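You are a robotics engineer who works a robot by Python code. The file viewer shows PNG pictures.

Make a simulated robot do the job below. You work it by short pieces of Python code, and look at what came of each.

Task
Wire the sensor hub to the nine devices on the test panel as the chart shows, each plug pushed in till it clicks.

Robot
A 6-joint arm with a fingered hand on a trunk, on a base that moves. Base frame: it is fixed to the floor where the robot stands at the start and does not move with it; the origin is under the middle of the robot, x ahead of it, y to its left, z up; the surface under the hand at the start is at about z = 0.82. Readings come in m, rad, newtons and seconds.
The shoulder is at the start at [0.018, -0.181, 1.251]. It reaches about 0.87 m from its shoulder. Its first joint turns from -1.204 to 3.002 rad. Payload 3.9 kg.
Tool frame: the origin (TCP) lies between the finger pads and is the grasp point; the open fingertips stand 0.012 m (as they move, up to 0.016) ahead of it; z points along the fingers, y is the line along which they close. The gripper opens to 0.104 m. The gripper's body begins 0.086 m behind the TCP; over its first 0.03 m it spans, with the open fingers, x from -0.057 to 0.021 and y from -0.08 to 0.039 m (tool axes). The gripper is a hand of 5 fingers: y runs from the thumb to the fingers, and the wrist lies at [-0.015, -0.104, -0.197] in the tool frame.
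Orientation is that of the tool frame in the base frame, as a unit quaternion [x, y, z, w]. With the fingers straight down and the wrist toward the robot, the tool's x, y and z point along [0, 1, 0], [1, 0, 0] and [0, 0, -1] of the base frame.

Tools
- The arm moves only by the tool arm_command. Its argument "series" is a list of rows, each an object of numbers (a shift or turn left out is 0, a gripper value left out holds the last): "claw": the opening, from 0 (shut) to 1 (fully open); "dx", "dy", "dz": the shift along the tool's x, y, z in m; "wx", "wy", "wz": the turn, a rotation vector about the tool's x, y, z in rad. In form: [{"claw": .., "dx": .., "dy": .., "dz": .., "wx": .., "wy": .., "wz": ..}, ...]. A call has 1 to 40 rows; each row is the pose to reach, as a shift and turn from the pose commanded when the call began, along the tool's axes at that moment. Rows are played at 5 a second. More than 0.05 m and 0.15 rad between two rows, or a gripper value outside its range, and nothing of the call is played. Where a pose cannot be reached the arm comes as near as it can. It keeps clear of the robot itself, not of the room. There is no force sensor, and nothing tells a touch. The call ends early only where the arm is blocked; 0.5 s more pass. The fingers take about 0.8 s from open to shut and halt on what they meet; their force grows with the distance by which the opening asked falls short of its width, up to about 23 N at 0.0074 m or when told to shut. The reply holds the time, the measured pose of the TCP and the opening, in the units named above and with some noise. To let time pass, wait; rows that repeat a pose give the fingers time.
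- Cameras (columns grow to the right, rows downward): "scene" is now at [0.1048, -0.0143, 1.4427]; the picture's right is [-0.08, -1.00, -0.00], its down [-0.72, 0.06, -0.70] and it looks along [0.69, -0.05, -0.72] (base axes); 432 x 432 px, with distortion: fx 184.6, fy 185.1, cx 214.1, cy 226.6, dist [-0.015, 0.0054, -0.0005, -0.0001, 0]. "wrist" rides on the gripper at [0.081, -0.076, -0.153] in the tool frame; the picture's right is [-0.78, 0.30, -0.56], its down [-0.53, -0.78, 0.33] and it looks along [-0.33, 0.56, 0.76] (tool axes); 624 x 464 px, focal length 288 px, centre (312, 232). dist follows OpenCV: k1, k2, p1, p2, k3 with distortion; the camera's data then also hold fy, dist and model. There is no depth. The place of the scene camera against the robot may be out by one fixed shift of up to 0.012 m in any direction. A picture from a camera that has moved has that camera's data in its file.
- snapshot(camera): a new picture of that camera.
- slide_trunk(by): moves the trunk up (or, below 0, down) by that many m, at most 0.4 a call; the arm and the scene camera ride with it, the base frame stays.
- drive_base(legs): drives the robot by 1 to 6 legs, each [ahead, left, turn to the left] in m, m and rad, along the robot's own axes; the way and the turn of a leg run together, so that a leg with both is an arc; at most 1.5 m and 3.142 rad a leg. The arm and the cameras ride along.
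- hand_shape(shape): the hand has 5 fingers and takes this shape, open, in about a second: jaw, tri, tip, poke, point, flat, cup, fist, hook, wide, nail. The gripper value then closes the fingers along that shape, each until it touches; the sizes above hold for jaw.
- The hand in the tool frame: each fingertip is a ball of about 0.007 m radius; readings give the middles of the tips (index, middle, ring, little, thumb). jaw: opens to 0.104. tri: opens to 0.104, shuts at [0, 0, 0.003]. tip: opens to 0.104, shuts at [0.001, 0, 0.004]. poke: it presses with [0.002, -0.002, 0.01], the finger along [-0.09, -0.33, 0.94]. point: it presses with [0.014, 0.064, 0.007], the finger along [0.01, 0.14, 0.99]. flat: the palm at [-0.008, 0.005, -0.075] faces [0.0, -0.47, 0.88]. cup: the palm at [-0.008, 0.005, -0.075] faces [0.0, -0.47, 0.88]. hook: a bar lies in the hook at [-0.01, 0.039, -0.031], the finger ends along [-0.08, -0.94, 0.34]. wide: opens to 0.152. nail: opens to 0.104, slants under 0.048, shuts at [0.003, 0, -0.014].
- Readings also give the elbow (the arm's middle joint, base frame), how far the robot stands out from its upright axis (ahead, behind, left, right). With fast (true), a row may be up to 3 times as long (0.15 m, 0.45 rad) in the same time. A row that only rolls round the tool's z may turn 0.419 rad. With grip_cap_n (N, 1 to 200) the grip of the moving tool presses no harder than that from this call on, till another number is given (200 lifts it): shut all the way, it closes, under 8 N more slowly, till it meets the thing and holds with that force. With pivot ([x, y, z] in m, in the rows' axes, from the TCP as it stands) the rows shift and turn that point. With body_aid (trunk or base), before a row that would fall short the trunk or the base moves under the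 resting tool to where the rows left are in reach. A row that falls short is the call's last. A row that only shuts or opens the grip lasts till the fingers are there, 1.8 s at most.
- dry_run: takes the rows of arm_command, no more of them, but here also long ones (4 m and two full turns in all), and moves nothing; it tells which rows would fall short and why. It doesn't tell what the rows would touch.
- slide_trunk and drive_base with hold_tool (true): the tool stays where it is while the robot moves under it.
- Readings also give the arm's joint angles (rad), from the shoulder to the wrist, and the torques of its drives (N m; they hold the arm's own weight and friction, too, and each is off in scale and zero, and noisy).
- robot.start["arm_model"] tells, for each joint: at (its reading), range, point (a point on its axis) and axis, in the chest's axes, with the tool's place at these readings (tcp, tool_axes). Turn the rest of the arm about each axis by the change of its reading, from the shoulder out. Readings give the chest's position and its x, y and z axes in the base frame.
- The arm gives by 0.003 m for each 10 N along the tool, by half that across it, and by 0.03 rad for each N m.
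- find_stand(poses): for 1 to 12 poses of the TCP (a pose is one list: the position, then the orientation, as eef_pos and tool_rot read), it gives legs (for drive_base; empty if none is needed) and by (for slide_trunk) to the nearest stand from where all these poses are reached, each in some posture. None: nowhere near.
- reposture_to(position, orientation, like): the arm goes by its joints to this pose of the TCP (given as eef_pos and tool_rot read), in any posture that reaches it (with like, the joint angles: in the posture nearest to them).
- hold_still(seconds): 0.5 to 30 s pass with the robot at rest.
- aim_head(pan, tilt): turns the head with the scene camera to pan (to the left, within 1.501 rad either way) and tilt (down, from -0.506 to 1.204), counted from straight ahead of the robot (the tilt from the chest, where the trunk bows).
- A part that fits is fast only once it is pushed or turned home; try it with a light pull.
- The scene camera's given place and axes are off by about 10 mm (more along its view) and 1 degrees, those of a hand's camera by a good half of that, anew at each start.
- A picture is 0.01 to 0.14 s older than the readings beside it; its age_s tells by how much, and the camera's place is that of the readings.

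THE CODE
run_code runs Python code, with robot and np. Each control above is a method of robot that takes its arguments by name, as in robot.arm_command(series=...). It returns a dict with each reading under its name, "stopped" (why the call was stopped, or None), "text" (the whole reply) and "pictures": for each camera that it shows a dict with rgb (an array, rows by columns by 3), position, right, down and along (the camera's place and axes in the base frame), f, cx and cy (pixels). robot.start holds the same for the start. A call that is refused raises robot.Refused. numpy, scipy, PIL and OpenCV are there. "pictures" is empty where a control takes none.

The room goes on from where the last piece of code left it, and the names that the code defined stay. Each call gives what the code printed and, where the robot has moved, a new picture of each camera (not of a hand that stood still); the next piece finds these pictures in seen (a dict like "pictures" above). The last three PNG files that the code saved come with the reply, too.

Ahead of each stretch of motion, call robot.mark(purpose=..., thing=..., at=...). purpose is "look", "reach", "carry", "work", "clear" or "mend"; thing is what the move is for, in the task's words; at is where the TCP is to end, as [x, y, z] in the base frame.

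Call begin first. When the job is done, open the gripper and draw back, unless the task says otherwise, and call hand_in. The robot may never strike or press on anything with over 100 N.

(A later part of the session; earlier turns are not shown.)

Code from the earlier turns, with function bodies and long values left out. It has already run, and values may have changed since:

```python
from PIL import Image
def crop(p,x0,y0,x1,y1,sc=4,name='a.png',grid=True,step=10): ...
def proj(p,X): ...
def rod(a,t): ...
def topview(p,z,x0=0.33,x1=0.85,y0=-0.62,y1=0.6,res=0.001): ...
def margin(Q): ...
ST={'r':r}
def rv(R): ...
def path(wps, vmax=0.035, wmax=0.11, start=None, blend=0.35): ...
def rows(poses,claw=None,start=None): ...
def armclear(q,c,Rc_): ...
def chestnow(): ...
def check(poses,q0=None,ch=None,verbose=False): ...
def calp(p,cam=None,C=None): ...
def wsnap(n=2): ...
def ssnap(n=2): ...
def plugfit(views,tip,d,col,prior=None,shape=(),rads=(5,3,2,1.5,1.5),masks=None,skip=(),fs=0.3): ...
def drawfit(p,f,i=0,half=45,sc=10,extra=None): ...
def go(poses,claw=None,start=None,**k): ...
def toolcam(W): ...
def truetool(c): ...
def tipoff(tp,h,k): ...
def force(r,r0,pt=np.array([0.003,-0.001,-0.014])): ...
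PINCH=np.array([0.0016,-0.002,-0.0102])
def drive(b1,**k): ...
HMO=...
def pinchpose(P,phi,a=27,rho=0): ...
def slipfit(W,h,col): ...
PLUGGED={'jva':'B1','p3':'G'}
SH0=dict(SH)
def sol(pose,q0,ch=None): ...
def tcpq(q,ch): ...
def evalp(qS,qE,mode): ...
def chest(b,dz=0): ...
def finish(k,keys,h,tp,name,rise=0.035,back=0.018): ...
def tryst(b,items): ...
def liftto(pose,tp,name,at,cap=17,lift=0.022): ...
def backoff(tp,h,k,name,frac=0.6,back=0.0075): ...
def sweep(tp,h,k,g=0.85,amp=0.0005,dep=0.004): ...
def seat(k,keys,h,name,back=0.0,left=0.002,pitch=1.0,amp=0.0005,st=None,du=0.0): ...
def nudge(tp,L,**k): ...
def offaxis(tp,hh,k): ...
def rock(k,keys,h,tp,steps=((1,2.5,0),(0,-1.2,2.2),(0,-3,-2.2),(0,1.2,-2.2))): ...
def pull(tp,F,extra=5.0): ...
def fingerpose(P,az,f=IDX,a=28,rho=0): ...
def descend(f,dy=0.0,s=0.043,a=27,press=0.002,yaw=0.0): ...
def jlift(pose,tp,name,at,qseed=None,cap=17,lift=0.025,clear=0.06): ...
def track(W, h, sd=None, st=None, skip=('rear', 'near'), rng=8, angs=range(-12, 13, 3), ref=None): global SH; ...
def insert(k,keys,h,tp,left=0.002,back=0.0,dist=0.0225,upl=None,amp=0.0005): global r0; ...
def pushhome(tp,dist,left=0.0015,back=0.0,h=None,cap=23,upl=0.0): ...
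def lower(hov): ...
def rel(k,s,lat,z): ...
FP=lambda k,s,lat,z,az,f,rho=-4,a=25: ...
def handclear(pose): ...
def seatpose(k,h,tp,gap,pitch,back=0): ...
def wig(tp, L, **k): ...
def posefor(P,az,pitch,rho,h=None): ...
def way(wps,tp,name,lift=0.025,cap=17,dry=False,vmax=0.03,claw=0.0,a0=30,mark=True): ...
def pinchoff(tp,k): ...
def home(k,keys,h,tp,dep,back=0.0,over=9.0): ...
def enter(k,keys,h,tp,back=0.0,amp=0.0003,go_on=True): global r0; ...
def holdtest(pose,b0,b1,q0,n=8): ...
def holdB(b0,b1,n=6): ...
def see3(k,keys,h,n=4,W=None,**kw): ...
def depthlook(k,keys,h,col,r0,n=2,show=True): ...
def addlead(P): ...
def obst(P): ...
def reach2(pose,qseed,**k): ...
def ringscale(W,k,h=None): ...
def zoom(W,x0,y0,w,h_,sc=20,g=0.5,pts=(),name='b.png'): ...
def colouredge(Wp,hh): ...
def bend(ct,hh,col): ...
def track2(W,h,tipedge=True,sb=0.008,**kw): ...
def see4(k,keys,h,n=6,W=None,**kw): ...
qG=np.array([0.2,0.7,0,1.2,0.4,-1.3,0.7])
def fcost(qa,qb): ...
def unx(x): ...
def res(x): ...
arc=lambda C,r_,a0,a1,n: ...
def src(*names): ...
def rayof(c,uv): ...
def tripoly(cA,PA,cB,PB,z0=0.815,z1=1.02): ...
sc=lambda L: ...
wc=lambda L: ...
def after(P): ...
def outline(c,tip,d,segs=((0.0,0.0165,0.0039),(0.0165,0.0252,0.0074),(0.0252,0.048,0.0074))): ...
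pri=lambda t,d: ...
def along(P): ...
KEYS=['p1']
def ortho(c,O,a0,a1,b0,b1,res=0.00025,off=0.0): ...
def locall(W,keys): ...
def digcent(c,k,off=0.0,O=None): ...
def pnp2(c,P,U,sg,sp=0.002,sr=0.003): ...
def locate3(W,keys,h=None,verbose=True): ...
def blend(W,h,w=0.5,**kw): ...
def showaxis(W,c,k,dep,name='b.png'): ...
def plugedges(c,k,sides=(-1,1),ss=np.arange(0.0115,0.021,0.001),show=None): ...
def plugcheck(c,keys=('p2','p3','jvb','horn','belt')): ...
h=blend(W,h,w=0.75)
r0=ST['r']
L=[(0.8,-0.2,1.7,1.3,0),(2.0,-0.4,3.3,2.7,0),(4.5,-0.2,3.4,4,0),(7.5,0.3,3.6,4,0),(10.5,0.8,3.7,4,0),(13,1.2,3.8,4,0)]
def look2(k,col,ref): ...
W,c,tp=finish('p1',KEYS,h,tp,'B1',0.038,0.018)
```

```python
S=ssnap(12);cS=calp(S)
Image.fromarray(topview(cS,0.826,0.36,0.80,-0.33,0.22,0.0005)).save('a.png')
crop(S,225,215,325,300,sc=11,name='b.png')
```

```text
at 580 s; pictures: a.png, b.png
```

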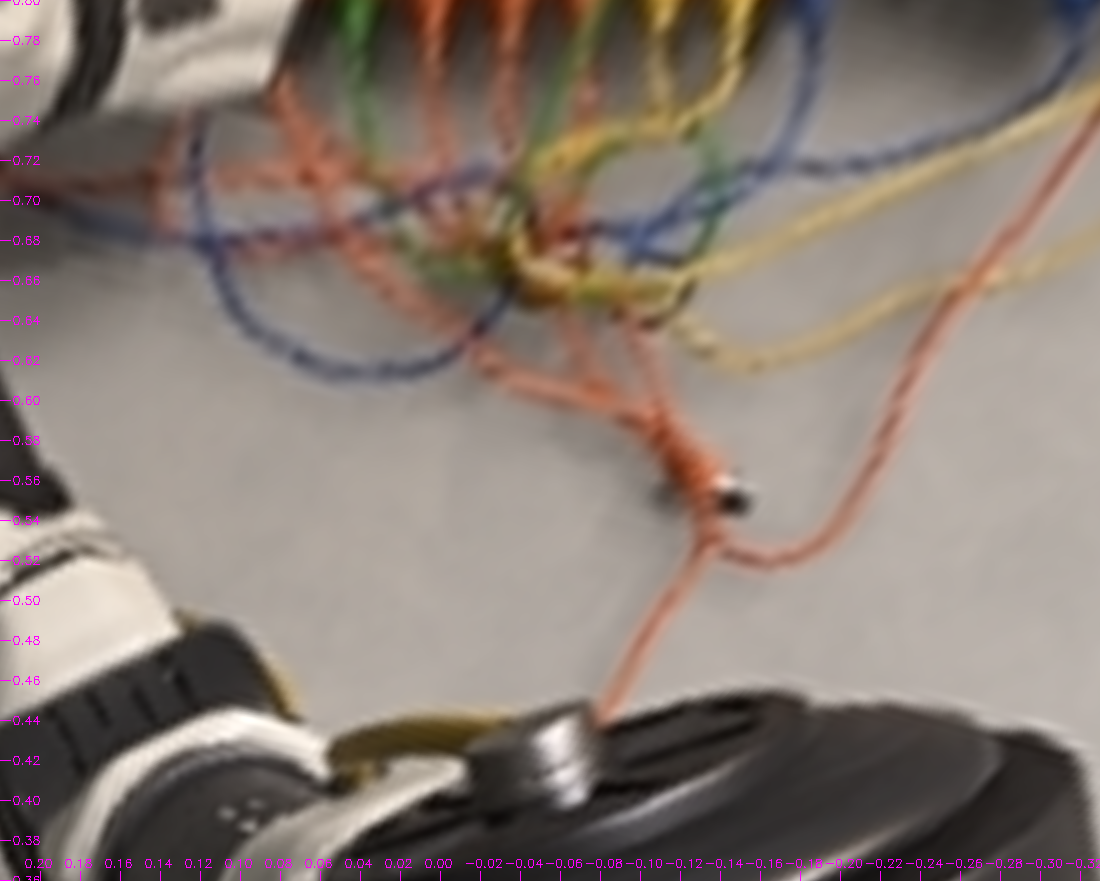

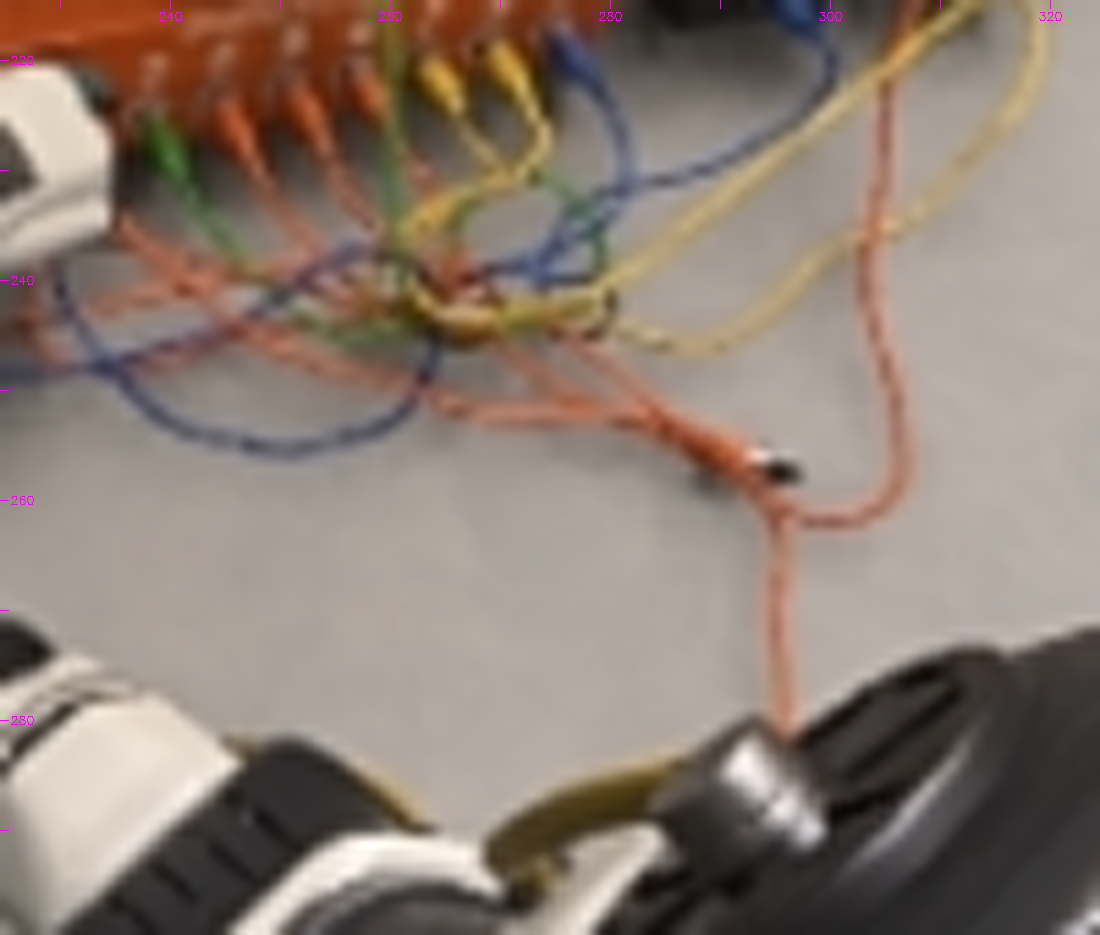

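```python
addlead([(0.70,0.29,0.85),(0.69,0.21,0.857),(0.683,0.145,0.867),(0.68,0.06,0.877),(0.665,0.0,0.888)])
addlead([(0.66,0.132,0.857),(0.653,0.09,0.876),(0.66,0.042,0.902),(0.665,0.006,0.914)])
addlead([(0.73,0.132,0.867),(0.66,0.12,0.87),(0.61,0.08,0.86),(0.60,0.03,0.86),(0.64,-0.01,0.87)])
b1=np.array([0.07,0.27,np.radians(6)])
tgt=pinchpose((0.44,-0.02,0.90),125,30,0);q=tryst(b1,[(tgt,qG),(pinchpose((0.40,-0.02,0.825),145,30,0),qG),(pinchpose((0.38,0.02,0.825),110,30,0),qG)])
qe,ok=sol(tgt,qG,chest(b1,0.1));pn=tcpq(qe,chestnow());print(pn[0],qe.round(2));PP=reach2(pn,qe,dry=True,clear=0.05);print(np.array([p+R@PINCH for p,R in PP]).round(3)[::3])
```

```text
[0.07 0.27] 6 ok m0.76 q2 0.91 cl0.186 | ok m0.58 q2 0.68 cl0.111 | ok m0.44 q2 0.72 cl0.114
[0.5289 0.2556 0.89  ] [-0.21  0.91  0.    1.73  1.64 -1.06 -0.44]
plan: short 0.050 len 0.33 z 0.812..0.897
22 {'ok': True, 'marg': np.float64(0.68), 'step': np.float64(0.15), 'arm': np.float64(0.095), 'hand': np.float64(-0.002), 'q': array([-0.21,  0.91,  0.  ,  1.73,  1.64, -1.06, -0.44])}
[[0.738 0.141 0.897]
 [0.719 0.121 0.868]
 [0.69  0.122 0.838]
 [0.657 0.14  0.821]
 [0.628 0.171 0.828]
 [0.598 0.205 0.851]
 [0.561 0.235 0.878]
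 [0.531 0.252 0.9  ]]
at 580 s; pictures: none, as the robot has not moved
```

```python
W=wsnap(1);tp=truetool(calp(W))
wps=[((0.705,0.16,0.925),12,0,-16),((0.61,0.22,0.928),70,0,-2),pn]
PP=way(wps,tp,'',lift=0,dry=True);print(np.array([p+R@PINCH for p,R in PP]).round(3)[::3])
robot.mark(purpose='reach',thing='free orange plug of the port 2 lead',at=[0.42,-0.02,0.82])
r=way(wps,tp,'',lift=0,claw=0.22,mark=False)
drive(b1)
S=ssnap(8);cS=calp(S);W=wsnap(4);c=calp(W)
Image.fromarray(topview(cS,0.826,0.25,0.80,-0.33,0.30,0.0006)).save('a.png')
```

```text
25 {'ok': True, 'marg': np.float64(0.25), 'step': np.float64(0.22), 'arm': np.float64(0.112), 'hand': np.float64(0.058), 'q': array([-0.21,  0.91,  0.  ,  1.73,  1.64, -1.06, -0.44])} q2max 0.96
[[0.734 0.149 0.908]
 [0.692 0.154 0.925]
 [0.665 0.171 0.925]
 [0.626 0.205 0.926]
 [0.573 0.242 0.925]
 [0.531 0.256 0.912]
 [0.523 0.246 0.894]
 [0.526 0.243 0.888]
 [0.531 0.252 0.9  ]]
25 {'ok': True, 'marg': np.float64(0.25), 'step': np.float64(0.22), 'arm': np.float64(0.112), 'hand': np.float64(0.058), 'q': array([-0.21,  0.91,  0.  ,  1.73,  1.64, -1.06, -0.44])} q2max 0.96
go n=25 err mm [ 1.2 -3.   1.9] rot [-2. -2. -7.] t 586.1 stop None p [0.5277, 0.2586, 0.8881] gap 0.0229 q [-0.211, 0.897, 0.0, 1.759, 1.6, -1.066, -0.401] base [0.0823, 0.3944, 0.47]
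drive clear [0.146 0.068] max base x 0.084 tcp ends [ 0.438 -0.013  0.891]
t 588.4 stop None p [0.4371, -0.0182, 0.8891] gap 0.0229 q [-0.211, 0.899, 0.0, 1.759, 1.599, -1.066, -0.401] base [0.0701, 0.2678, 0.098]
at 588 s; pictures: scene, wrist, a.png
```

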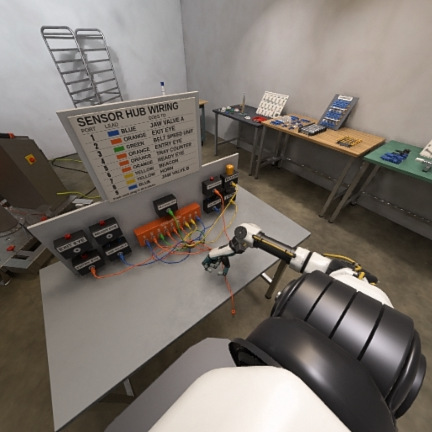

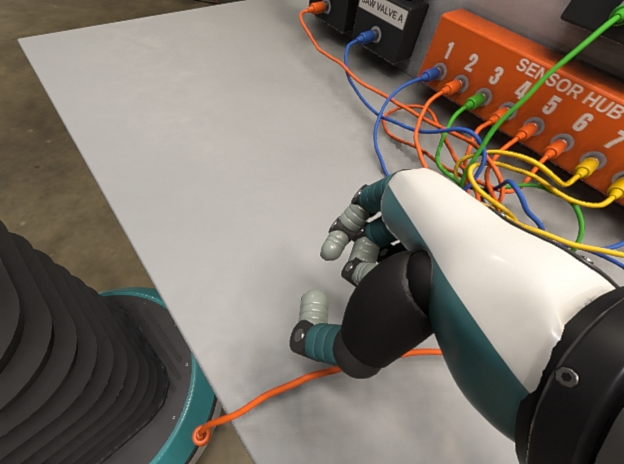

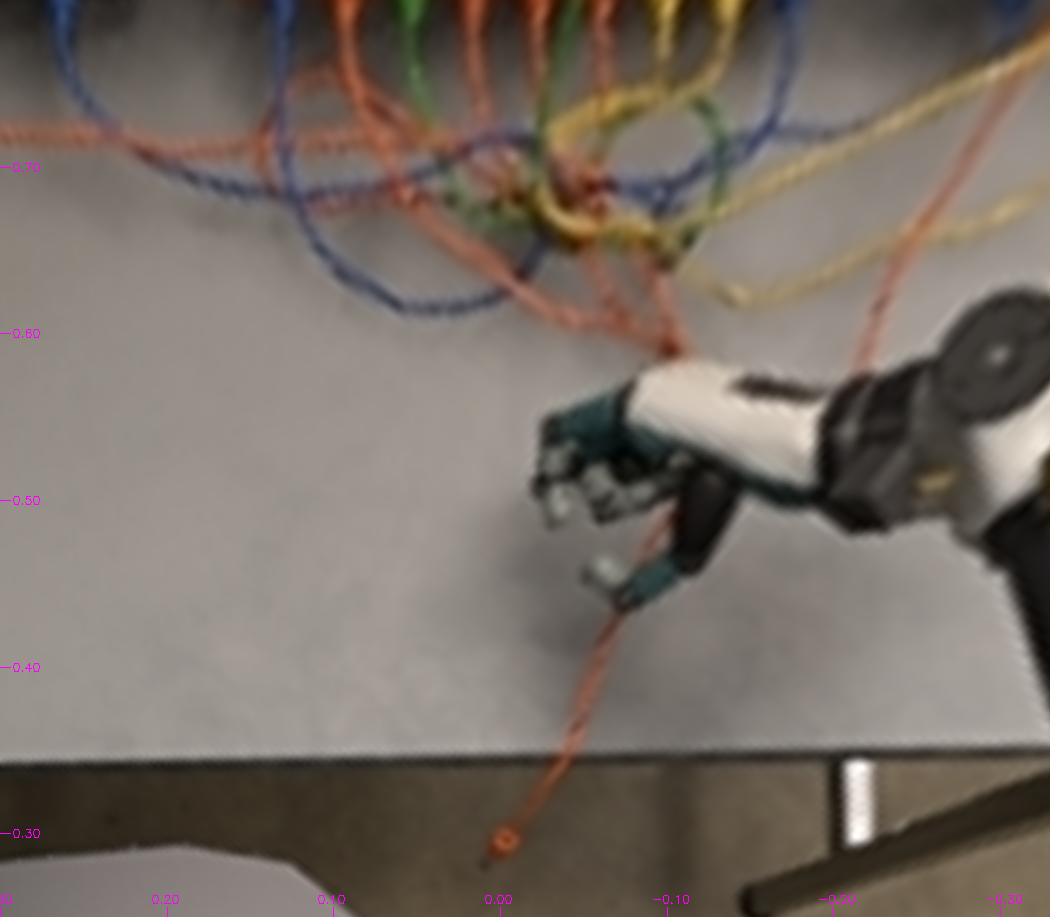

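```python
W=wsnap(8);c=calp(W);S=ssnap(16);cS=calp(S)
crop(W,170,380,280,464,sc=10,name='a.png');crop(S,210,275,260,325,sc=18,name='b.png',step=5)
print(c['position'],cS['position'])
```

```text
[ 0.3742 -0.0698  1.0587] [0.1276 0.2104 1.5513]
at 588 s; pictures: a.png, b.png
```

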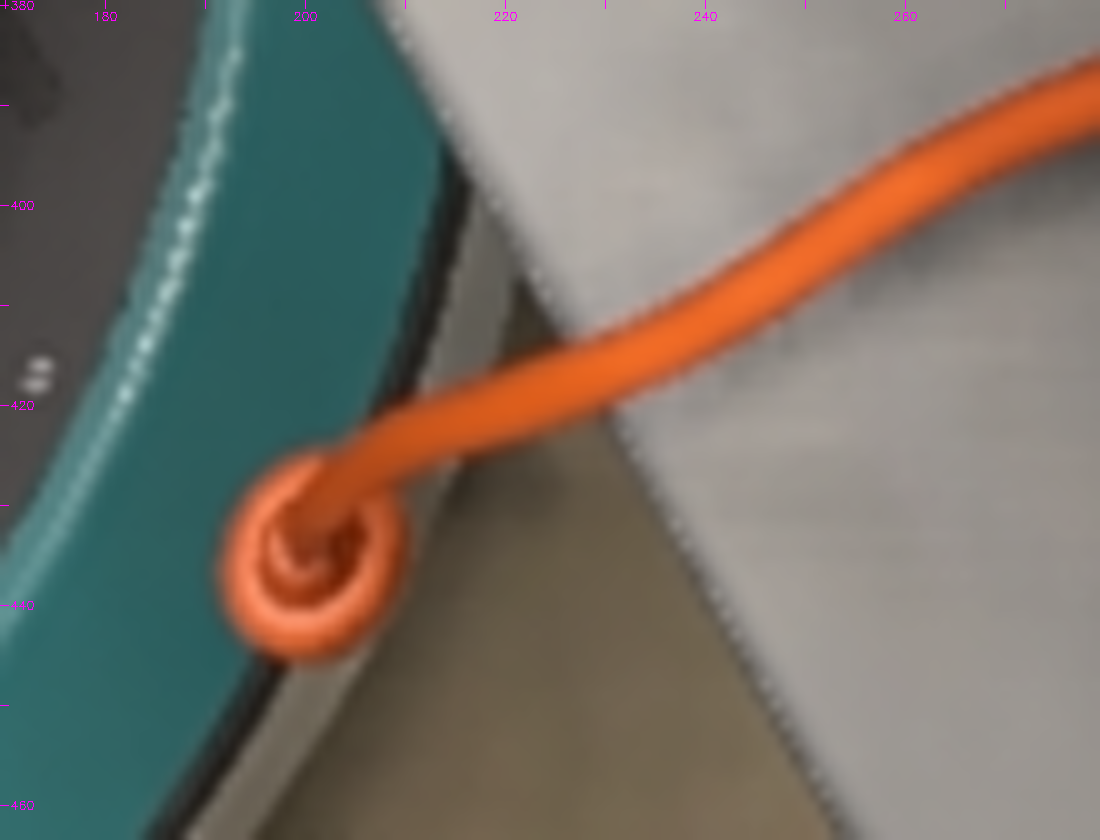

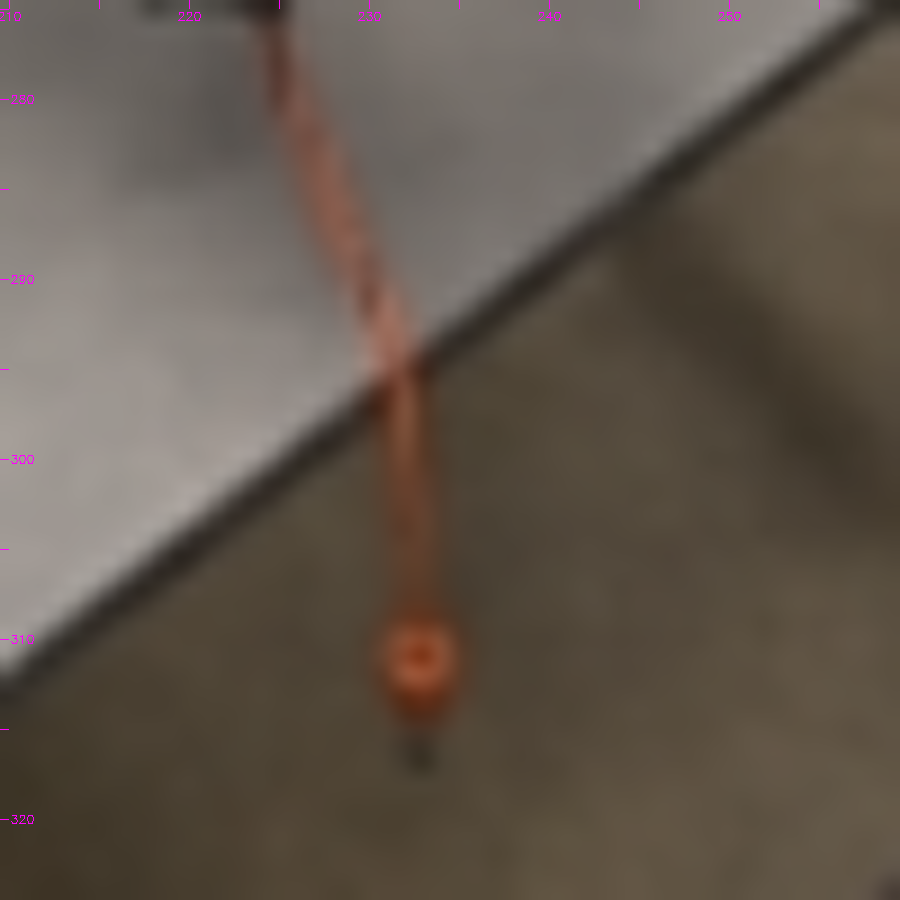

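```python
def tri(L):
    A=np.zeros((3,3));b=np.zeros(3)
    for cc_,uv in L:
        v=rayof(cc_,uv);M=np.eye(3)-np.outer(v,v);w=1/(0.01 if 'dist' in cc_ else 0.001)**2;A+=w*M;b+=w*M@cc_['position']
    X=np.linalg.solve(A,b);return X,[np.linalg.norm(np.cross(rayof(cc_,uv),X-cc_['position'])) for cc_,uv in L]
X,e=tri([(c,(200.8,435)),(cS,(232.8,311.2))]);dd=rayof(c,(200.8,435));print(X,e,dd,np.degrees([np.arctan2(dd[1],dd[0]),np.arcsin(dd[2])]))
a_,b_=rayof(c,(191.5,433.5)),rayof(c,(210.2,437));print('range by width',0.0148/np.linalg.norm(a_-b_),np.linalg.norm(X-c['position']))
tipX=X+0.047*dd;print('tip',tipX,proj(cS,tipX),proj(cS,X))
print(tripoly(c,[(201,431),(208,423),(220,419),(230,416),(240,411),(250,404.5),(260,398),(278,389),(300,381),(335,369)],cS,[(232.8,311),(232.3,303),(231.5,295),(229,289),(226,282),(224.2,276),(222.5,268)],0.72,0.87).round(3))
print('edge',[(c['position']+v*(0.817-c['position'][2])/v[2]).round(3) for v in(rayof(c,(228,418)),rayof(c,(100,200)))])
```

```text
[ 0.316  -0.0326  0.7318] [np.float64(2.7094676770328514e-05), np.float64(0.0027094676770313643)] [-0.1741  0.1114 -0.9784] [147.3823 -78.0743]
range by width 0.2930907509815463 0.33408624757683597
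tip [ 0.3078 -0.0273  0.6858] [232.914  317.3171] [233.417  311.2251]
[[ 0.318 -0.03   0.736  0.028]
 [ 0.333 -0.035  0.786  0.039]
 [ 0.344 -0.04   0.801  0.023]
 [ 0.351 -0.044  0.811  0.027]
 [ 0.358 -0.046  0.814  0.014]
 [ 0.366 -0.047  0.818  0.044]
 [ 0.374 -0.049  0.823  0.032]
 [ 0.387 -0.052  0.826  0.045]
 [ 0.402 -0.057  0.824  0.086]
 [ 0.428 -0.067  0.826  0.049]]
edge [array([ 0.35 , -0.045,  0.817]), array([0.342, 0.196, 0.817])]
at 588 s; pictures: none, as the robot has not moved
```

```python
HP=np.array([0.3165,-0.0328,0.7335]);HD=dd.copy()
def hangpose(beta,a=30,back=0.0,P=None,d=None,pin=None):
    P=HP if P is None else P;d=HD if d is None else d;pin=PINCH if pin is None else pin
    w=np.array([np.cos(np.radians(beta)),np.sin(np.radians(beta)),0]);w=w-(w@d)*d;w/=np.linalg.norm(w);a=np.radians(a)
    z=np.sin(a)*d+np.cos(a)*w;x=np.cos(a)*d-np.sin(a)*w;R=np.array([x,np.cross(z,x),z]).T
    return P-back*w-R@pin,R
q=np.array(ST['r']['joint angles']);b0=np.array(ST['r']['robot x, y, heading'])
seeds=[q,[0,0.7,0,1.2,1.5,-1.3,-1.0],[0,0.7,0,1.2,0.5,-1.3,-0.5],[0,0.7,0,1.2,2.3,-1.3,-2.0],[0,0.7,0,1.2,-0.5,-1.3,-1.0]]
for beta in(-40,-20,0,20):
  for b in [b0,(-0.05,0.27,0.098),(-0.15,0.27,0.098),(-0.05,0.15,0.098),(-0.15,0.1,0.098),(0.07,0.27,-0.3),(-0.05,0.27,-0.3)]:
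    ch=chest(np.array(b),0.1);ps=hangpose(beta);best=None
    for s_ in seeds:
        qq,ok=sol(ps,np.array(s_,float),ch)
        if ok and qq[5]<0 and(best is None or margin(qq)>margin(best)): best=qq
    print(beta,np.round(b,2),None if best is None else(round(margin(best),2),best.round(2),np.round(armclear(best,*ch),3)))
```

```text
-40 [0.07 0.27 0.1 ] None
-40 [-0.05  0.27  0.1 ] (np.float64(-0.19), array([-0.38,  0.19,  0.  ,  1.48,  0.23, -0.11, -1.14]), array([0.158, 0.006]))
-40 [-0.15  0.27  0.1 ] (np.float64(-0.1), array([-0.09,  0.19,  0.  ,  1.27,  0.4 , -0.2 , -1.31]), array([0.158, 0.006]))
-40 [-0.05  0.15  0.1 ] None
-40 [-0.15  0.1   0.1 ] (np.float64(-0.29), array([-0.06,  0.  ,  0.  ,  1.04, -2.01, -0.01,  0.92]), array([0.158, 0.006]))
-40 [ 0.07  0.27 -0.3 ] (np.float64(0.12), array([-0.43,  0.11,  0.  ,  1.68,  0.94, -0.42, -2.09]), array([0.15 , 0.006]))
-40 [-0.05  0.27 -0.3 ] (np.float64(0.17), array([-0.1 , -0.01,  0.  ,  1.42,  0.74, -0.47, -2.01]), array([0.151, 0.006]))
-20 [0.07 0.27 0.1 ] None
-20 [-0.05  0.27  0.1 ] (np.float64(0.07), array([-0.37,  0.49,  0.  ,  1.5 ,  1.73, -0.37, -2.46]), array([0.15 , 0.016]))
-20 [-0.15  0.27  0.1 ] (np.float64(0.18), array([-0.06,  0.42,  0.  ,  1.24,  1.56, -0.48, -2.37]), array([0.152, 0.016]))
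-20 [-0.05  0.15  0.1 ] (np.float64(0.08), array([-0.38,  0.13,  0.  ,  1.63,  1.06, -0.38, -2.12]), array([0.152, 0.016]))
-20 [-0.15  0.1   0.1 ] (np.float64(0.12), array([-0.08, -0.  ,  0.  ,  1.38,  0.85, -0.42, -2.04]), array([0.152, 0.016]))
-20 [ 0.07  0.27 -0.3 ] (np.float64(0.41), array([-0.35,  0.32,  0.  ,  1.58,  1.48, -0.71, -2.53]), array([0.148, 0.016]))
-20 [-0.05  0.27 -0.3 ] (np.float64(0.48), array([-0.02,  0.17,  0.  ,  1.32,  1.27, -0.78, -2.46]), array([0.15 , 0.016]))
0 [0.07 0.27 0.1 ] None
0 [-0.05  0.27  0.1 ] (np.float64(0.12), array([-0.22,  0.59,  0.  ,  1.21,  2.06, -0.83, -2.88]), array([0.116, 0.025]))
0 [-0.15  0.27  0.1 ] (np.float64(0.13), array([ 0.16,  0.5 ,  0.  ,  0.83,  1.89, -0.97, -2.88]), array([0.116, 0.025]))
0 [-0.05  0.15  0.1 ] (np.float64(0.39), array([-0.29,  0.33,  0.  ,  1.49,  1.62, -0.69, -2.61]), array([0.125, 0.025]))
0 [-0.15  0.1   0.1 ] (np.float64(0.44), array([ 0.01,  0.18,  0.  ,  1.26,  1.4 , -0.74, -2.53]), array([0.125, 0.025]))
0 [ 0.07  0.27 -0.3 ] (np.float64(0.2), array([-0.18,  0.41,  0.  ,  1.34,  1.67, -1.1 , -2.81]), array([0.119, 0.025]))
0 [-0.05  0.27 -0.3 ] (np.float64(0.2), array([ 0.19,  0.26,  0.  ,  0.99,  1.49, -1.15, -2.8 ]), array([0.119, 0.025]))
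20 [0.07 0.27 0.1 ] None
20 [-0.05  0.27  0.1 ] None
20 [-0.15  0.27  0.1 ] None
20 [-0.05  0.15  0.1 ] (np.float64(0.12), array([-0.11,  0.4 ,  0.  ,  1.22,  1.78, -1.1 , -2.88]), array([0.078, 0.034]))
20 [-0.15  0.1   0.1 ] (np.float64(0.11), array([ 0.23,  0.26,  0.  ,  0.89,  1.6 , -1.13, -2.89]), array([0.078, 0.034]))
20 [ 0.07  0.27 -0.3 ] None
20 [-0.05  0.27 -0.3 ] None
at 588 s; pictures: none, as the robot has not moved
```

```python
qH=np.array([-0.25,0.35,0,1.45,1.55,-0.9,-2.6])
for b2 in [(0.07,0.268,-0.25),(0.05,0.268,-0.25),(0.05,0.268,-0.35),(0.03,0.25,-0.2)]:
  for beta in(-8,-15):
    ch=chest(np.array(b2),0.1);o=[]
    for ps in [hangpose(beta,back=0.035),hangpose(beta),hangpose(beta,P=HP+[0,0,0.08]),hangpose(beta,P=HP+[0.01,0,0.16])]:
        qq,ok=sol(ps,qH,ch);o.append('%s m%.2f q2 %.2f cl %.3f %.3f'%(ok,margin(qq),qq[1],*armclear(qq,*ch)))
    print(b2,beta,o,qq.round(2))
print(handclear(hangpose(-12)))
```

```text
(0.07, 0.268, -0.25) -8 ['True m0.25 q2 0.47 cl 0.165 0.055', 'True m0.28 q2 0.42 cl 0.133 0.021', 'True m0.48 q2 0.56 cl 0.170 0.042', 'True m0.35 q2 0.76 cl 0.216 0.093'] [-0.54  0.76  0.    2.1   1.55 -0.65 -2.12]
(0.07, 0.268, -0.25) -15 ['True m0.36 q2 0.42 cl 0.175 0.051', 'True m0.38 q2 0.39 cl 0.143 0.018', 'True m0.37 q2 0.50 cl 0.179 0.035', 'True m0.30 q2 0.66 cl 0.224 0.090'] [-0.58  0.66  0.    2.16  1.28 -0.6  -1.91]
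(0.05, 0.268, -0.25) -8 ['True m0.29 q2 0.44 cl 0.166 0.055', 'True m0.31 q2 0.40 cl 0.134 0.021', 'True m0.52 q2 0.52 cl 0.170 0.042', 'True m0.43 q2 0.68 cl 0.216 0.093'] [-0.47  0.68  0.    2.07  1.48 -0.73 -2.08]
(0.05, 0.268, -0.25) -15 ['True m0.40 q2 0.40 cl 0.176 0.051', 'True m0.41 q2 0.36 cl 0.144 0.018', 'True m0.41 q2 0.46 cl 0.179 0.035', 'True m0.38 q2 0.59 cl 0.224 0.090'] [-0.51  0.59  0.    2.13  1.24 -0.68 -1.9 ]
(0.05, 0.268, -0.35) -8 ['True m0.32 q2 0.37 cl 0.167 0.055', 'True m0.32 q2 0.32 cl 0.134 0.021', 'True m0.62 q2 0.41 cl 0.170 0.042', 'True m0.48 q2 0.52 cl 0.216 0.093'] [-0.33  0.52  0.    2.03  1.39 -0.96 -2.1 ]
(0.05, 0.268, -0.35) -15 ['True m0.42 q2 0.32 cl 0.177 0.051', 'True m0.42 q2 0.29 cl 0.144 0.018', 'True m0.57 q2 0.36 cl 0.179 0.035', 'True m0.42 q2 0.45 cl 0.224 0.090'] [-0.38  0.45  0.    2.09  1.2  -0.9  -1.97]
(0.03, 0.25, -0.2) -8 ['True m0.33 q2 0.41 cl 0.168 0.055', 'True m0.35 q2 0.37 cl 0.135 0.021', 'True m0.48 q2 0.48 cl 0.170 0.042', 'True m0.42 q2 0.62 cl 0.216 0.093'] [-0.47  0.62  0.    2.09  1.38 -0.72 -2.01]
(0.03, 0.25, -0.2) -15 ['True m0.37 q2 0.36 cl 0.177 0.051', 'True m0.41 q2 0.33 cl 0.145 0.018', 'True m0.39 q2 0.41 cl 0.179 0.035', 'True m0.37 q2 0.52 cl 0.224 0.090'] [-0.5   0.52  0.    2.14  1.14 -0.69 -1.84]
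[0.204 0.105 0.057 0.043 0.019 0.061 0.074 0.07 ]
at 588 s; pictures: none, as the robot has not moved
```

```python
b2=np.array([0.055,0.268,-0.26])
robot.mark(purpose='mend',thing='orange plug of the port 2 lead, hanging over the table edge',at=hangpose(-10)[0].tolist())
drive(b2)
W=wsnap(1);tp=truetool(calp(W))
wps=[hangpose(-10,back=0.06,P=HP+[0,-0.02,0.10]),hangpose(-10,back=0.045,P=HP+[0,0,0.025]),hangpose(-10,back=0.033)]
PP=way(wps,tp,'',lift=0,dry=True);print(np.array([p+R@PINCH for p,R in PP]).round(3)[::2])
x=robot.dry_run(series=rows(PP,0.26,tp));print(x['text'][:600])
```

```text
drive clear [0.187 0.079] max base x 0.069 tcp ends [ 0.298 -0.125  0.891]
t 590.1 stop None p [0.2998, -0.1276, 0.8885] gap 0.0229 q [-0.211, 0.897, 0.0, 1.759, 1.6, -1.066, -0.401] base [0.0572, 0.27, -0.263]
21 {'ok': True, 'marg': np.float64(0.09), 'step': np.float64(0.18), 'arm': np.float64(0.168), 'hand': np.float64(0.052), 'q': array([-0.37,  0.43,  0.  ,  1.56,  1.67, -0.82, -2.68])} q2max 1.22
[[ 0.295 -0.129  0.899]
 [ 0.285 -0.111  0.907]
 [ 0.274 -0.085  0.916]
 [ 0.261 -0.052  0.924]
 [ 0.248 -0.019  0.93 ]
 [ 0.24   0.002  0.931]
 [ 0.244 -0.005  0.918]
 [ 0.254 -0.036  0.876]
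 [ 0.261 -0.043  0.821]
 [ 0.272 -0.026  0.768]
 [ 0.285 -0.028  0.74 ]]
every row is in reach
fingertips at the last pose, as now bent (base frame): [[0.285, -0.006, 0.745], [0.262, -0.028, 0.773], [0.267, -0.033, 0.79], [0.268, -0.035, 0.803], [0.277, -0.043, 0.742]]
at 590 s; pictures: scene, wrist
```

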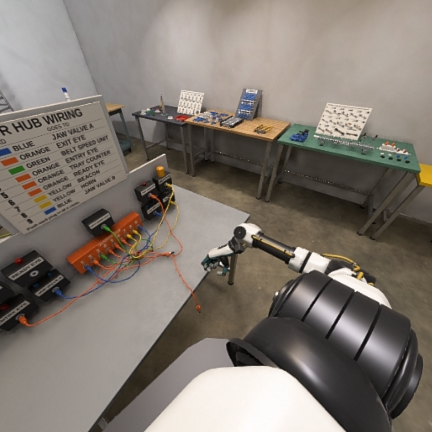

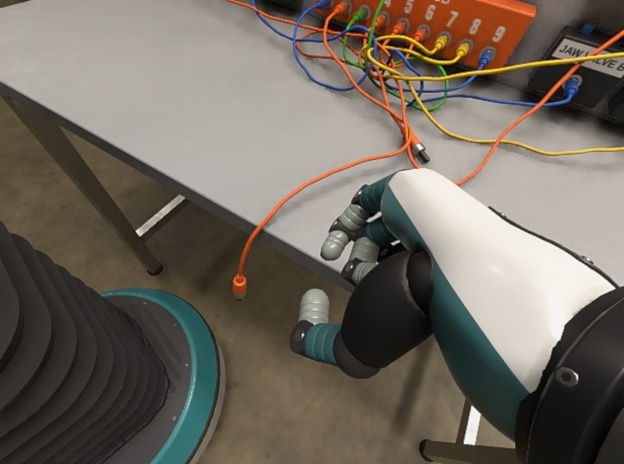

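```python
c1=c;W=wsnap(8);c2=calp(W);Wtang=W
crop(W,215,255,265,310,sc=16,name='a.png',step=5);crop(W,320,20,500,190,sc=6,name='b.png')
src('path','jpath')
```

```text
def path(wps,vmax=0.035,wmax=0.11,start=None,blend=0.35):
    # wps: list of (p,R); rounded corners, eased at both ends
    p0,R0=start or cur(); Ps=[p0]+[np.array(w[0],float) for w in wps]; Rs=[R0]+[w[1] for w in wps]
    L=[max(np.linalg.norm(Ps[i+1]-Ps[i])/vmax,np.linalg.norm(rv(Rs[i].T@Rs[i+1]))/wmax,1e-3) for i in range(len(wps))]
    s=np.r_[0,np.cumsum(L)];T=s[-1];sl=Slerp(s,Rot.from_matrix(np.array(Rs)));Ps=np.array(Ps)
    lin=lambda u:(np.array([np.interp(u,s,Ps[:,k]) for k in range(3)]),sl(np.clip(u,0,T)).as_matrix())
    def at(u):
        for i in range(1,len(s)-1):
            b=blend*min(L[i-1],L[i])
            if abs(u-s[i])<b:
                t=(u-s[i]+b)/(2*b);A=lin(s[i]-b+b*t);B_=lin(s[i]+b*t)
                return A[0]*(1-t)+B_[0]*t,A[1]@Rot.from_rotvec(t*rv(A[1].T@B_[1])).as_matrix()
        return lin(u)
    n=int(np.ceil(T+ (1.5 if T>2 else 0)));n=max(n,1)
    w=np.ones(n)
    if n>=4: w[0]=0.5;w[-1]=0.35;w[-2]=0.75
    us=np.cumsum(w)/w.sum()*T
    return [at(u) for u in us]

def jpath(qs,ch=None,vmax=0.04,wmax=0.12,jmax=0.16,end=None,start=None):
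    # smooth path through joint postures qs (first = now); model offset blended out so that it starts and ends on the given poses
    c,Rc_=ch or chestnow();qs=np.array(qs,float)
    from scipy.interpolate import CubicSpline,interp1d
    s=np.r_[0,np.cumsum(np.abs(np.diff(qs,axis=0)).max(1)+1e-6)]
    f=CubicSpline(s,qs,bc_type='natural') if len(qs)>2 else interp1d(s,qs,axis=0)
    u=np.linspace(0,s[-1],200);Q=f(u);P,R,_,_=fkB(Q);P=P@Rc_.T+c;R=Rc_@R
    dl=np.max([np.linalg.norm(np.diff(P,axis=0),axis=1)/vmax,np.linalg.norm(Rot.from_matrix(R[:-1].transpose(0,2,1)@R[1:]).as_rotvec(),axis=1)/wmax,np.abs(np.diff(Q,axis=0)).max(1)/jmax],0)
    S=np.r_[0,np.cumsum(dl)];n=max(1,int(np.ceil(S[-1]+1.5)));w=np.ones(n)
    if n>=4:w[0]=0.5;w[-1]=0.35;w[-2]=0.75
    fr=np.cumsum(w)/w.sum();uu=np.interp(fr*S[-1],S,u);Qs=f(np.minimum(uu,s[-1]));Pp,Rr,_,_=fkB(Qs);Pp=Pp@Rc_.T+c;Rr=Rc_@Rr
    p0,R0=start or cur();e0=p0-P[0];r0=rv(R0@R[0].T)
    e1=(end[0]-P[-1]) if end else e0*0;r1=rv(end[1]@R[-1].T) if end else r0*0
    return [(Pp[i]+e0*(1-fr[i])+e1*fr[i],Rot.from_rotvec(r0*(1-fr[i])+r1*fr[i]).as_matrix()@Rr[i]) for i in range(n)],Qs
at 590 s; pictures: a.png, b.png
```

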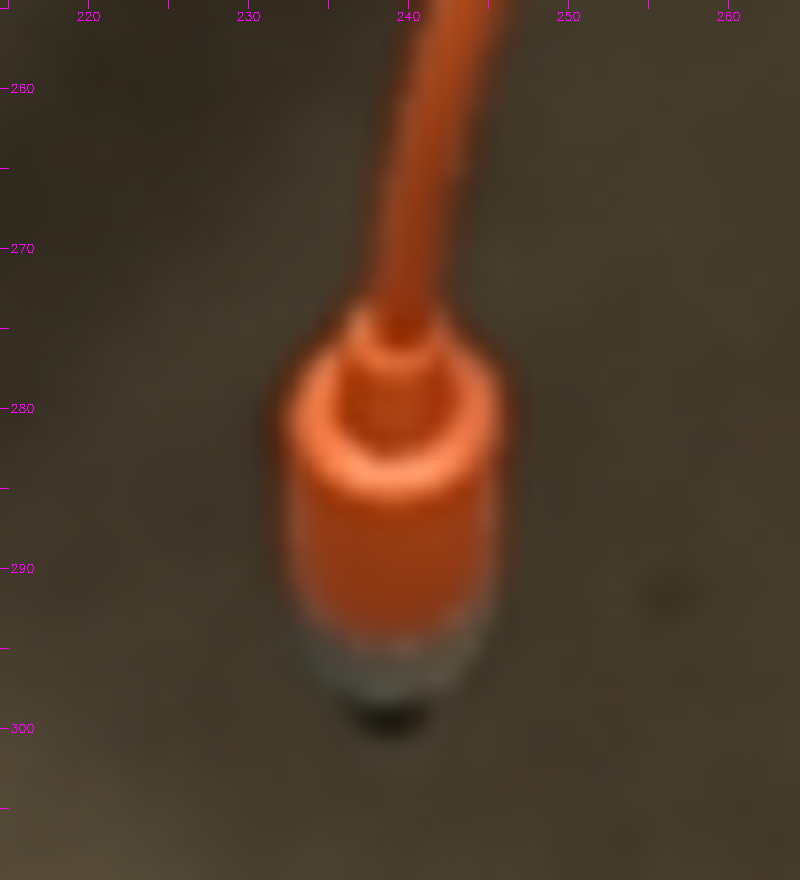

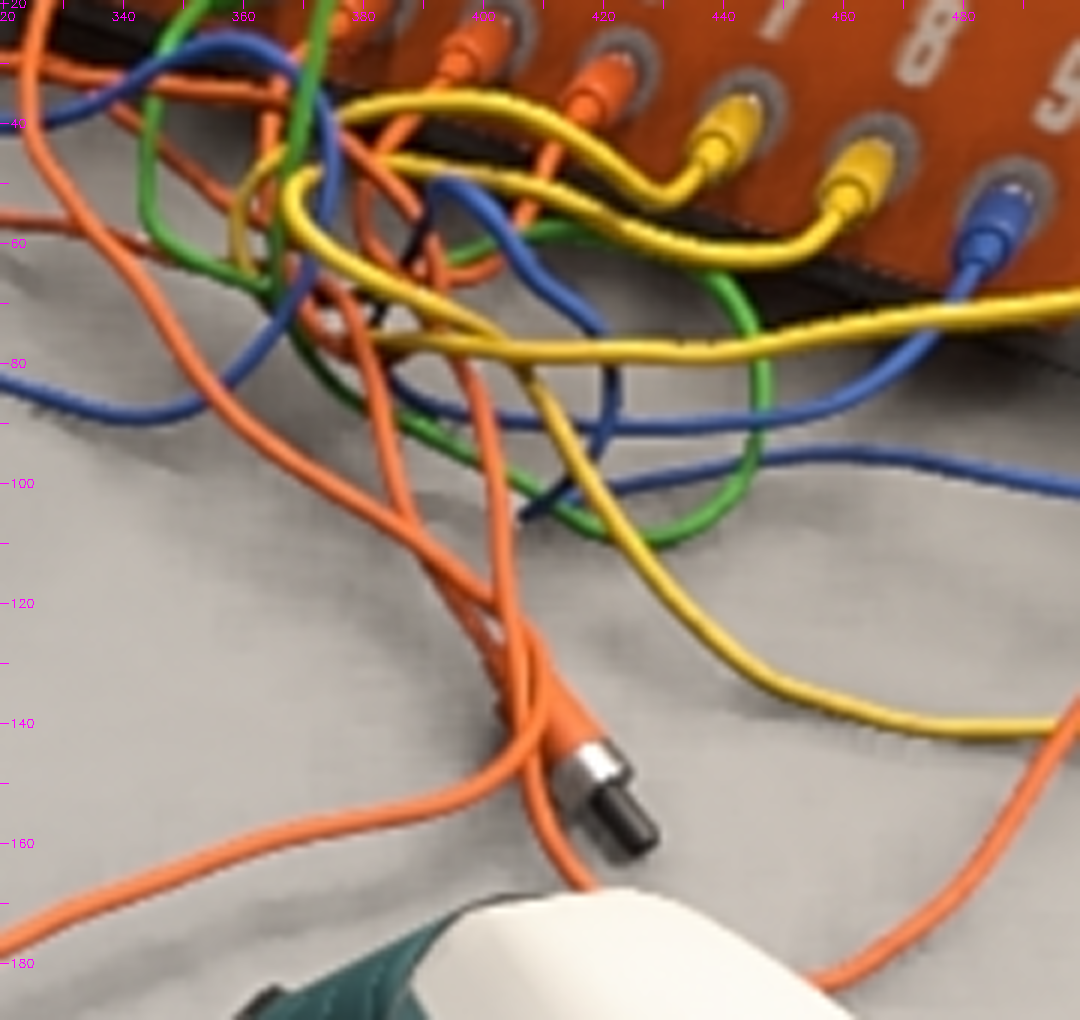

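```python
X,e=tri([(c1,(200.8,435)),(c2,(239.2,280))]);print(X,e,proj(c2,X+0.047*dd))
HP=X+0.0065*dd;HD=dd.copy()
zoom(W,385,105,50,60,sc=16,g=1.0,name='a.png')
tp=truetool(c2)
wps=[hangpose(-10,back=0.06,P=HP+[0,-0.03,0.085]),hangpose(-10,back=0.033)]
PP=path(wps,vmax=0.03,wmax=0.125,start=tp);print(len(PP),check(PP));print(np.array([p+R@PINCH for p,R in PP]).round(3)[::2])
```

```text
[ 0.3163 -0.0326  0.7348] [np.float64(0.0004213540244208304), np.float64(0.00042135402442084743)] [236.2944 297.4382]
19 {'ok': True, 'marg': np.float64(0.3), 'step': np.float64(0.2), 'arm': np.float64(0.166), 'hand': np.float64(0.054), 'q': array([-0.37,  0.42,  0.  ,  1.53,  1.68, -0.83, -2.7 ])}
[[ 0.297 -0.129  0.895]
 [ 0.291 -0.118  0.886]
 [ 0.285 -0.106  0.876]
 [ 0.279 -0.094  0.866]
 [ 0.273 -0.083  0.856]
 [ 0.267 -0.072  0.845]
 [ 0.262 -0.061  0.834]
 [ 0.261 -0.05   0.814]
 [ 0.275 -0.035  0.764]
 [ 0.283 -0.027  0.735]]
at 590 s; pictures: a.png
```

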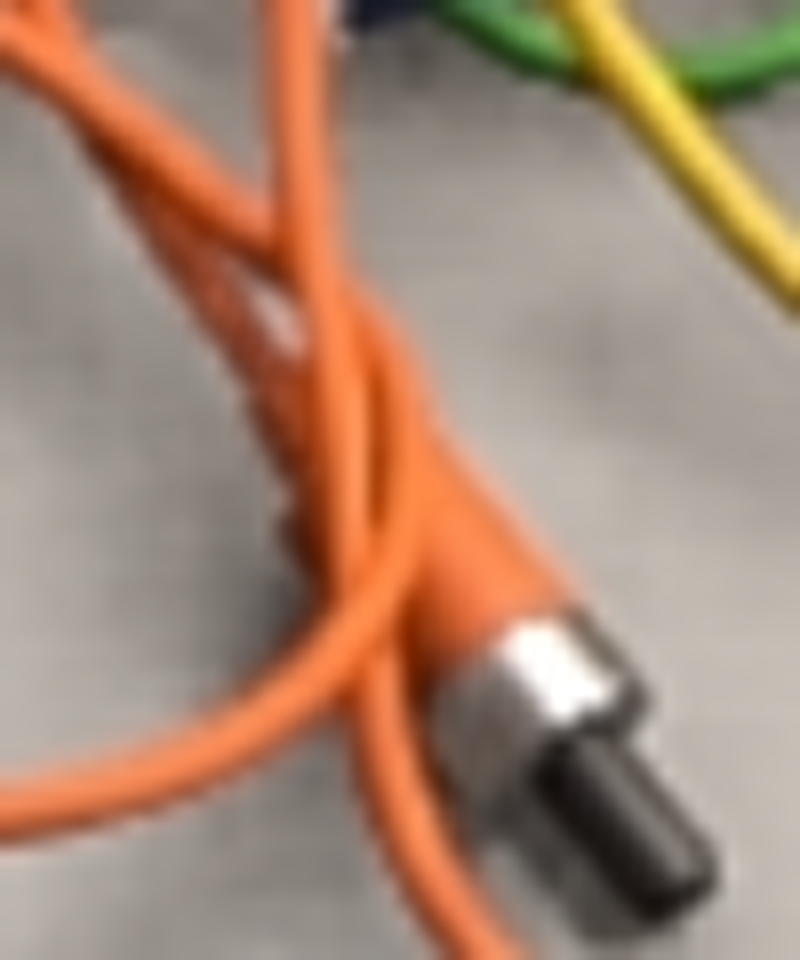

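```python
r=go(PP,claw=0.26,start=tp)
SH=dict(SH0);W=wsnap(4);c=calp(W);tp=truetool(c)
tip0=X+0.0475*dd
f=plugfit([c],tip0,dd,'orange',prior=lambda t,d:list(((t-0.0475*d)-X)/0.003),masks=[HMO],skip=('rear',),rads=(8,5,3,2,1.5,1.5))
print(f['tip'],f['d'],f['n'],f['rms'],f['sd'],(f['tip']-0.0475*f['d']-X)*1e3)
Image.fromarray(drawfit(c,f,0,70,7)).save('a.png')
```

```text
go n=19 err mm [ 0.2 -0.4 -2. ] rot [-6.  7. -2.] t 594.3 stop None p [0.292, -0.0254, 0.7315] gap 0.0266 q [-0.375, 0.414, 0.0, 1.555, 1.665, -0.815, -2.69] base [0.0572, 0.27, -0.263]
[ 0.3139 -0.031   0.6905] [-0.1102  0.0251 -0.9936] 44 0.1990486552418506 [0.8106 0.1986 0.3106 0.4826 0.143 ] [2.8318 0.3961 2.861 ]
at 594 s; pictures: scene, wrist, a.png
```

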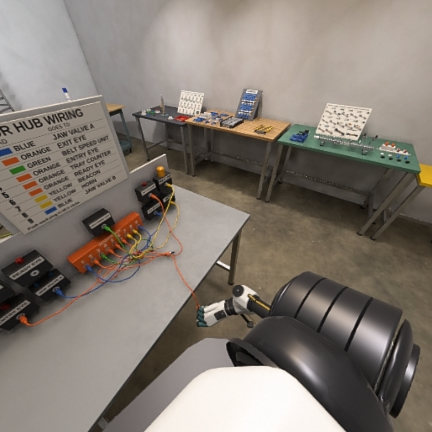

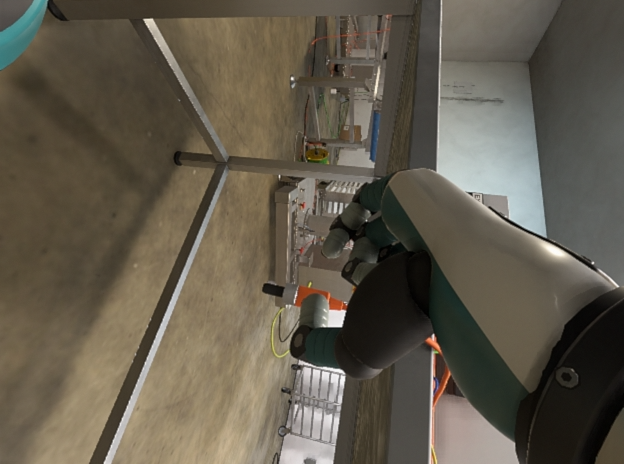

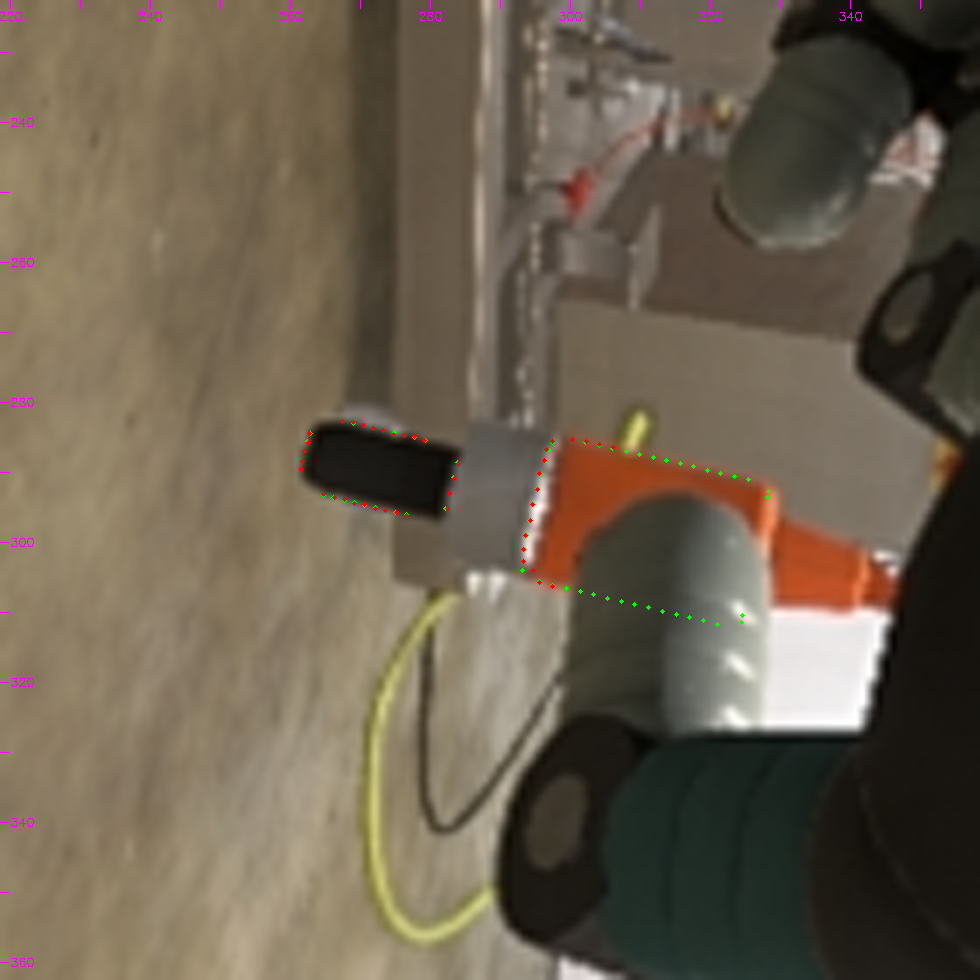

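```python
v=f['tip']-c['position'];v/=np.linalg.norm(v);P=f['tip']-0.040*f['d']-0.001*v
gp=hangpose(-10,a=30,back=-0.003,P=P,d=f['d']);wps=[hangpose(-10,a=30,back=0.022,P=P,d=f['d']),hangpose(-10,a=30,back=0.011,P=P,d=f['d']),hangpose(-10,a=30,back=0.002,P=P,d=f['d']),gp,gp]
print(check(wps),np.degrees(np.linalg.norm(rv(tp[1].T@gp[1]))),handclear(gp))
robot.mark(purpose='reach',thing='orange plug of the port 2 lead',at=gp[0].tolist())
r=go(wps,claw=0.24,start=tp)
W=wsnap(2);ct=toolcam(W);tt=gp[1].T@(P+0.04*f['d']-gp[0]);td=gp[1].T@f['d']
g=plugfit([ct],tt,td,'orange',prior=lambda t,d:list((t-tt)/0.003),masks=[HMO],skip=('rear',),rads=(5,3,2,1.5,1.5));print('open',(g['tip']*1e3).round(1),((g['tip']-0.04*g['d'])*1e3).round(1),g['rms'],'expected',((tt-0.04*td)*1e3).round(1))
Image.fromarray(drawfit(ct,g,0,60,8)).save('a.png')
```

```text
{'ok': True, 'marg': np.float64(0.2), 'step': np.float64(0.11), 'arm': np.float64(0.138), 'hand': np.float64(0.02), 'q': array([-0.28,  0.36,  0.  ,  1.47,  1.62, -0.8 , -2.78])} 5.837275055569021 [0.202 0.105 0.057 0.047 0.02  0.063 0.071 0.069]
go n=5 err mm [-1.9 -1.2 -1.1] rot [ 5. -2.  2.] t 595.5 stop None p [0.3316, -0.0311, 0.7266] gap 0.0259 q [-0.283, 0.358, 0.0, 1.489, 1.592, -0.803, -2.752] base [0.0572, 0.27, -0.263]
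open [37.2 -3.5  9.8] [ 1.5 -1.9 -8.3] 0.27279061628198165 expected [  3.1  -2.  -12.8]
at 595 s; pictures: scene, wrist, a.png
```

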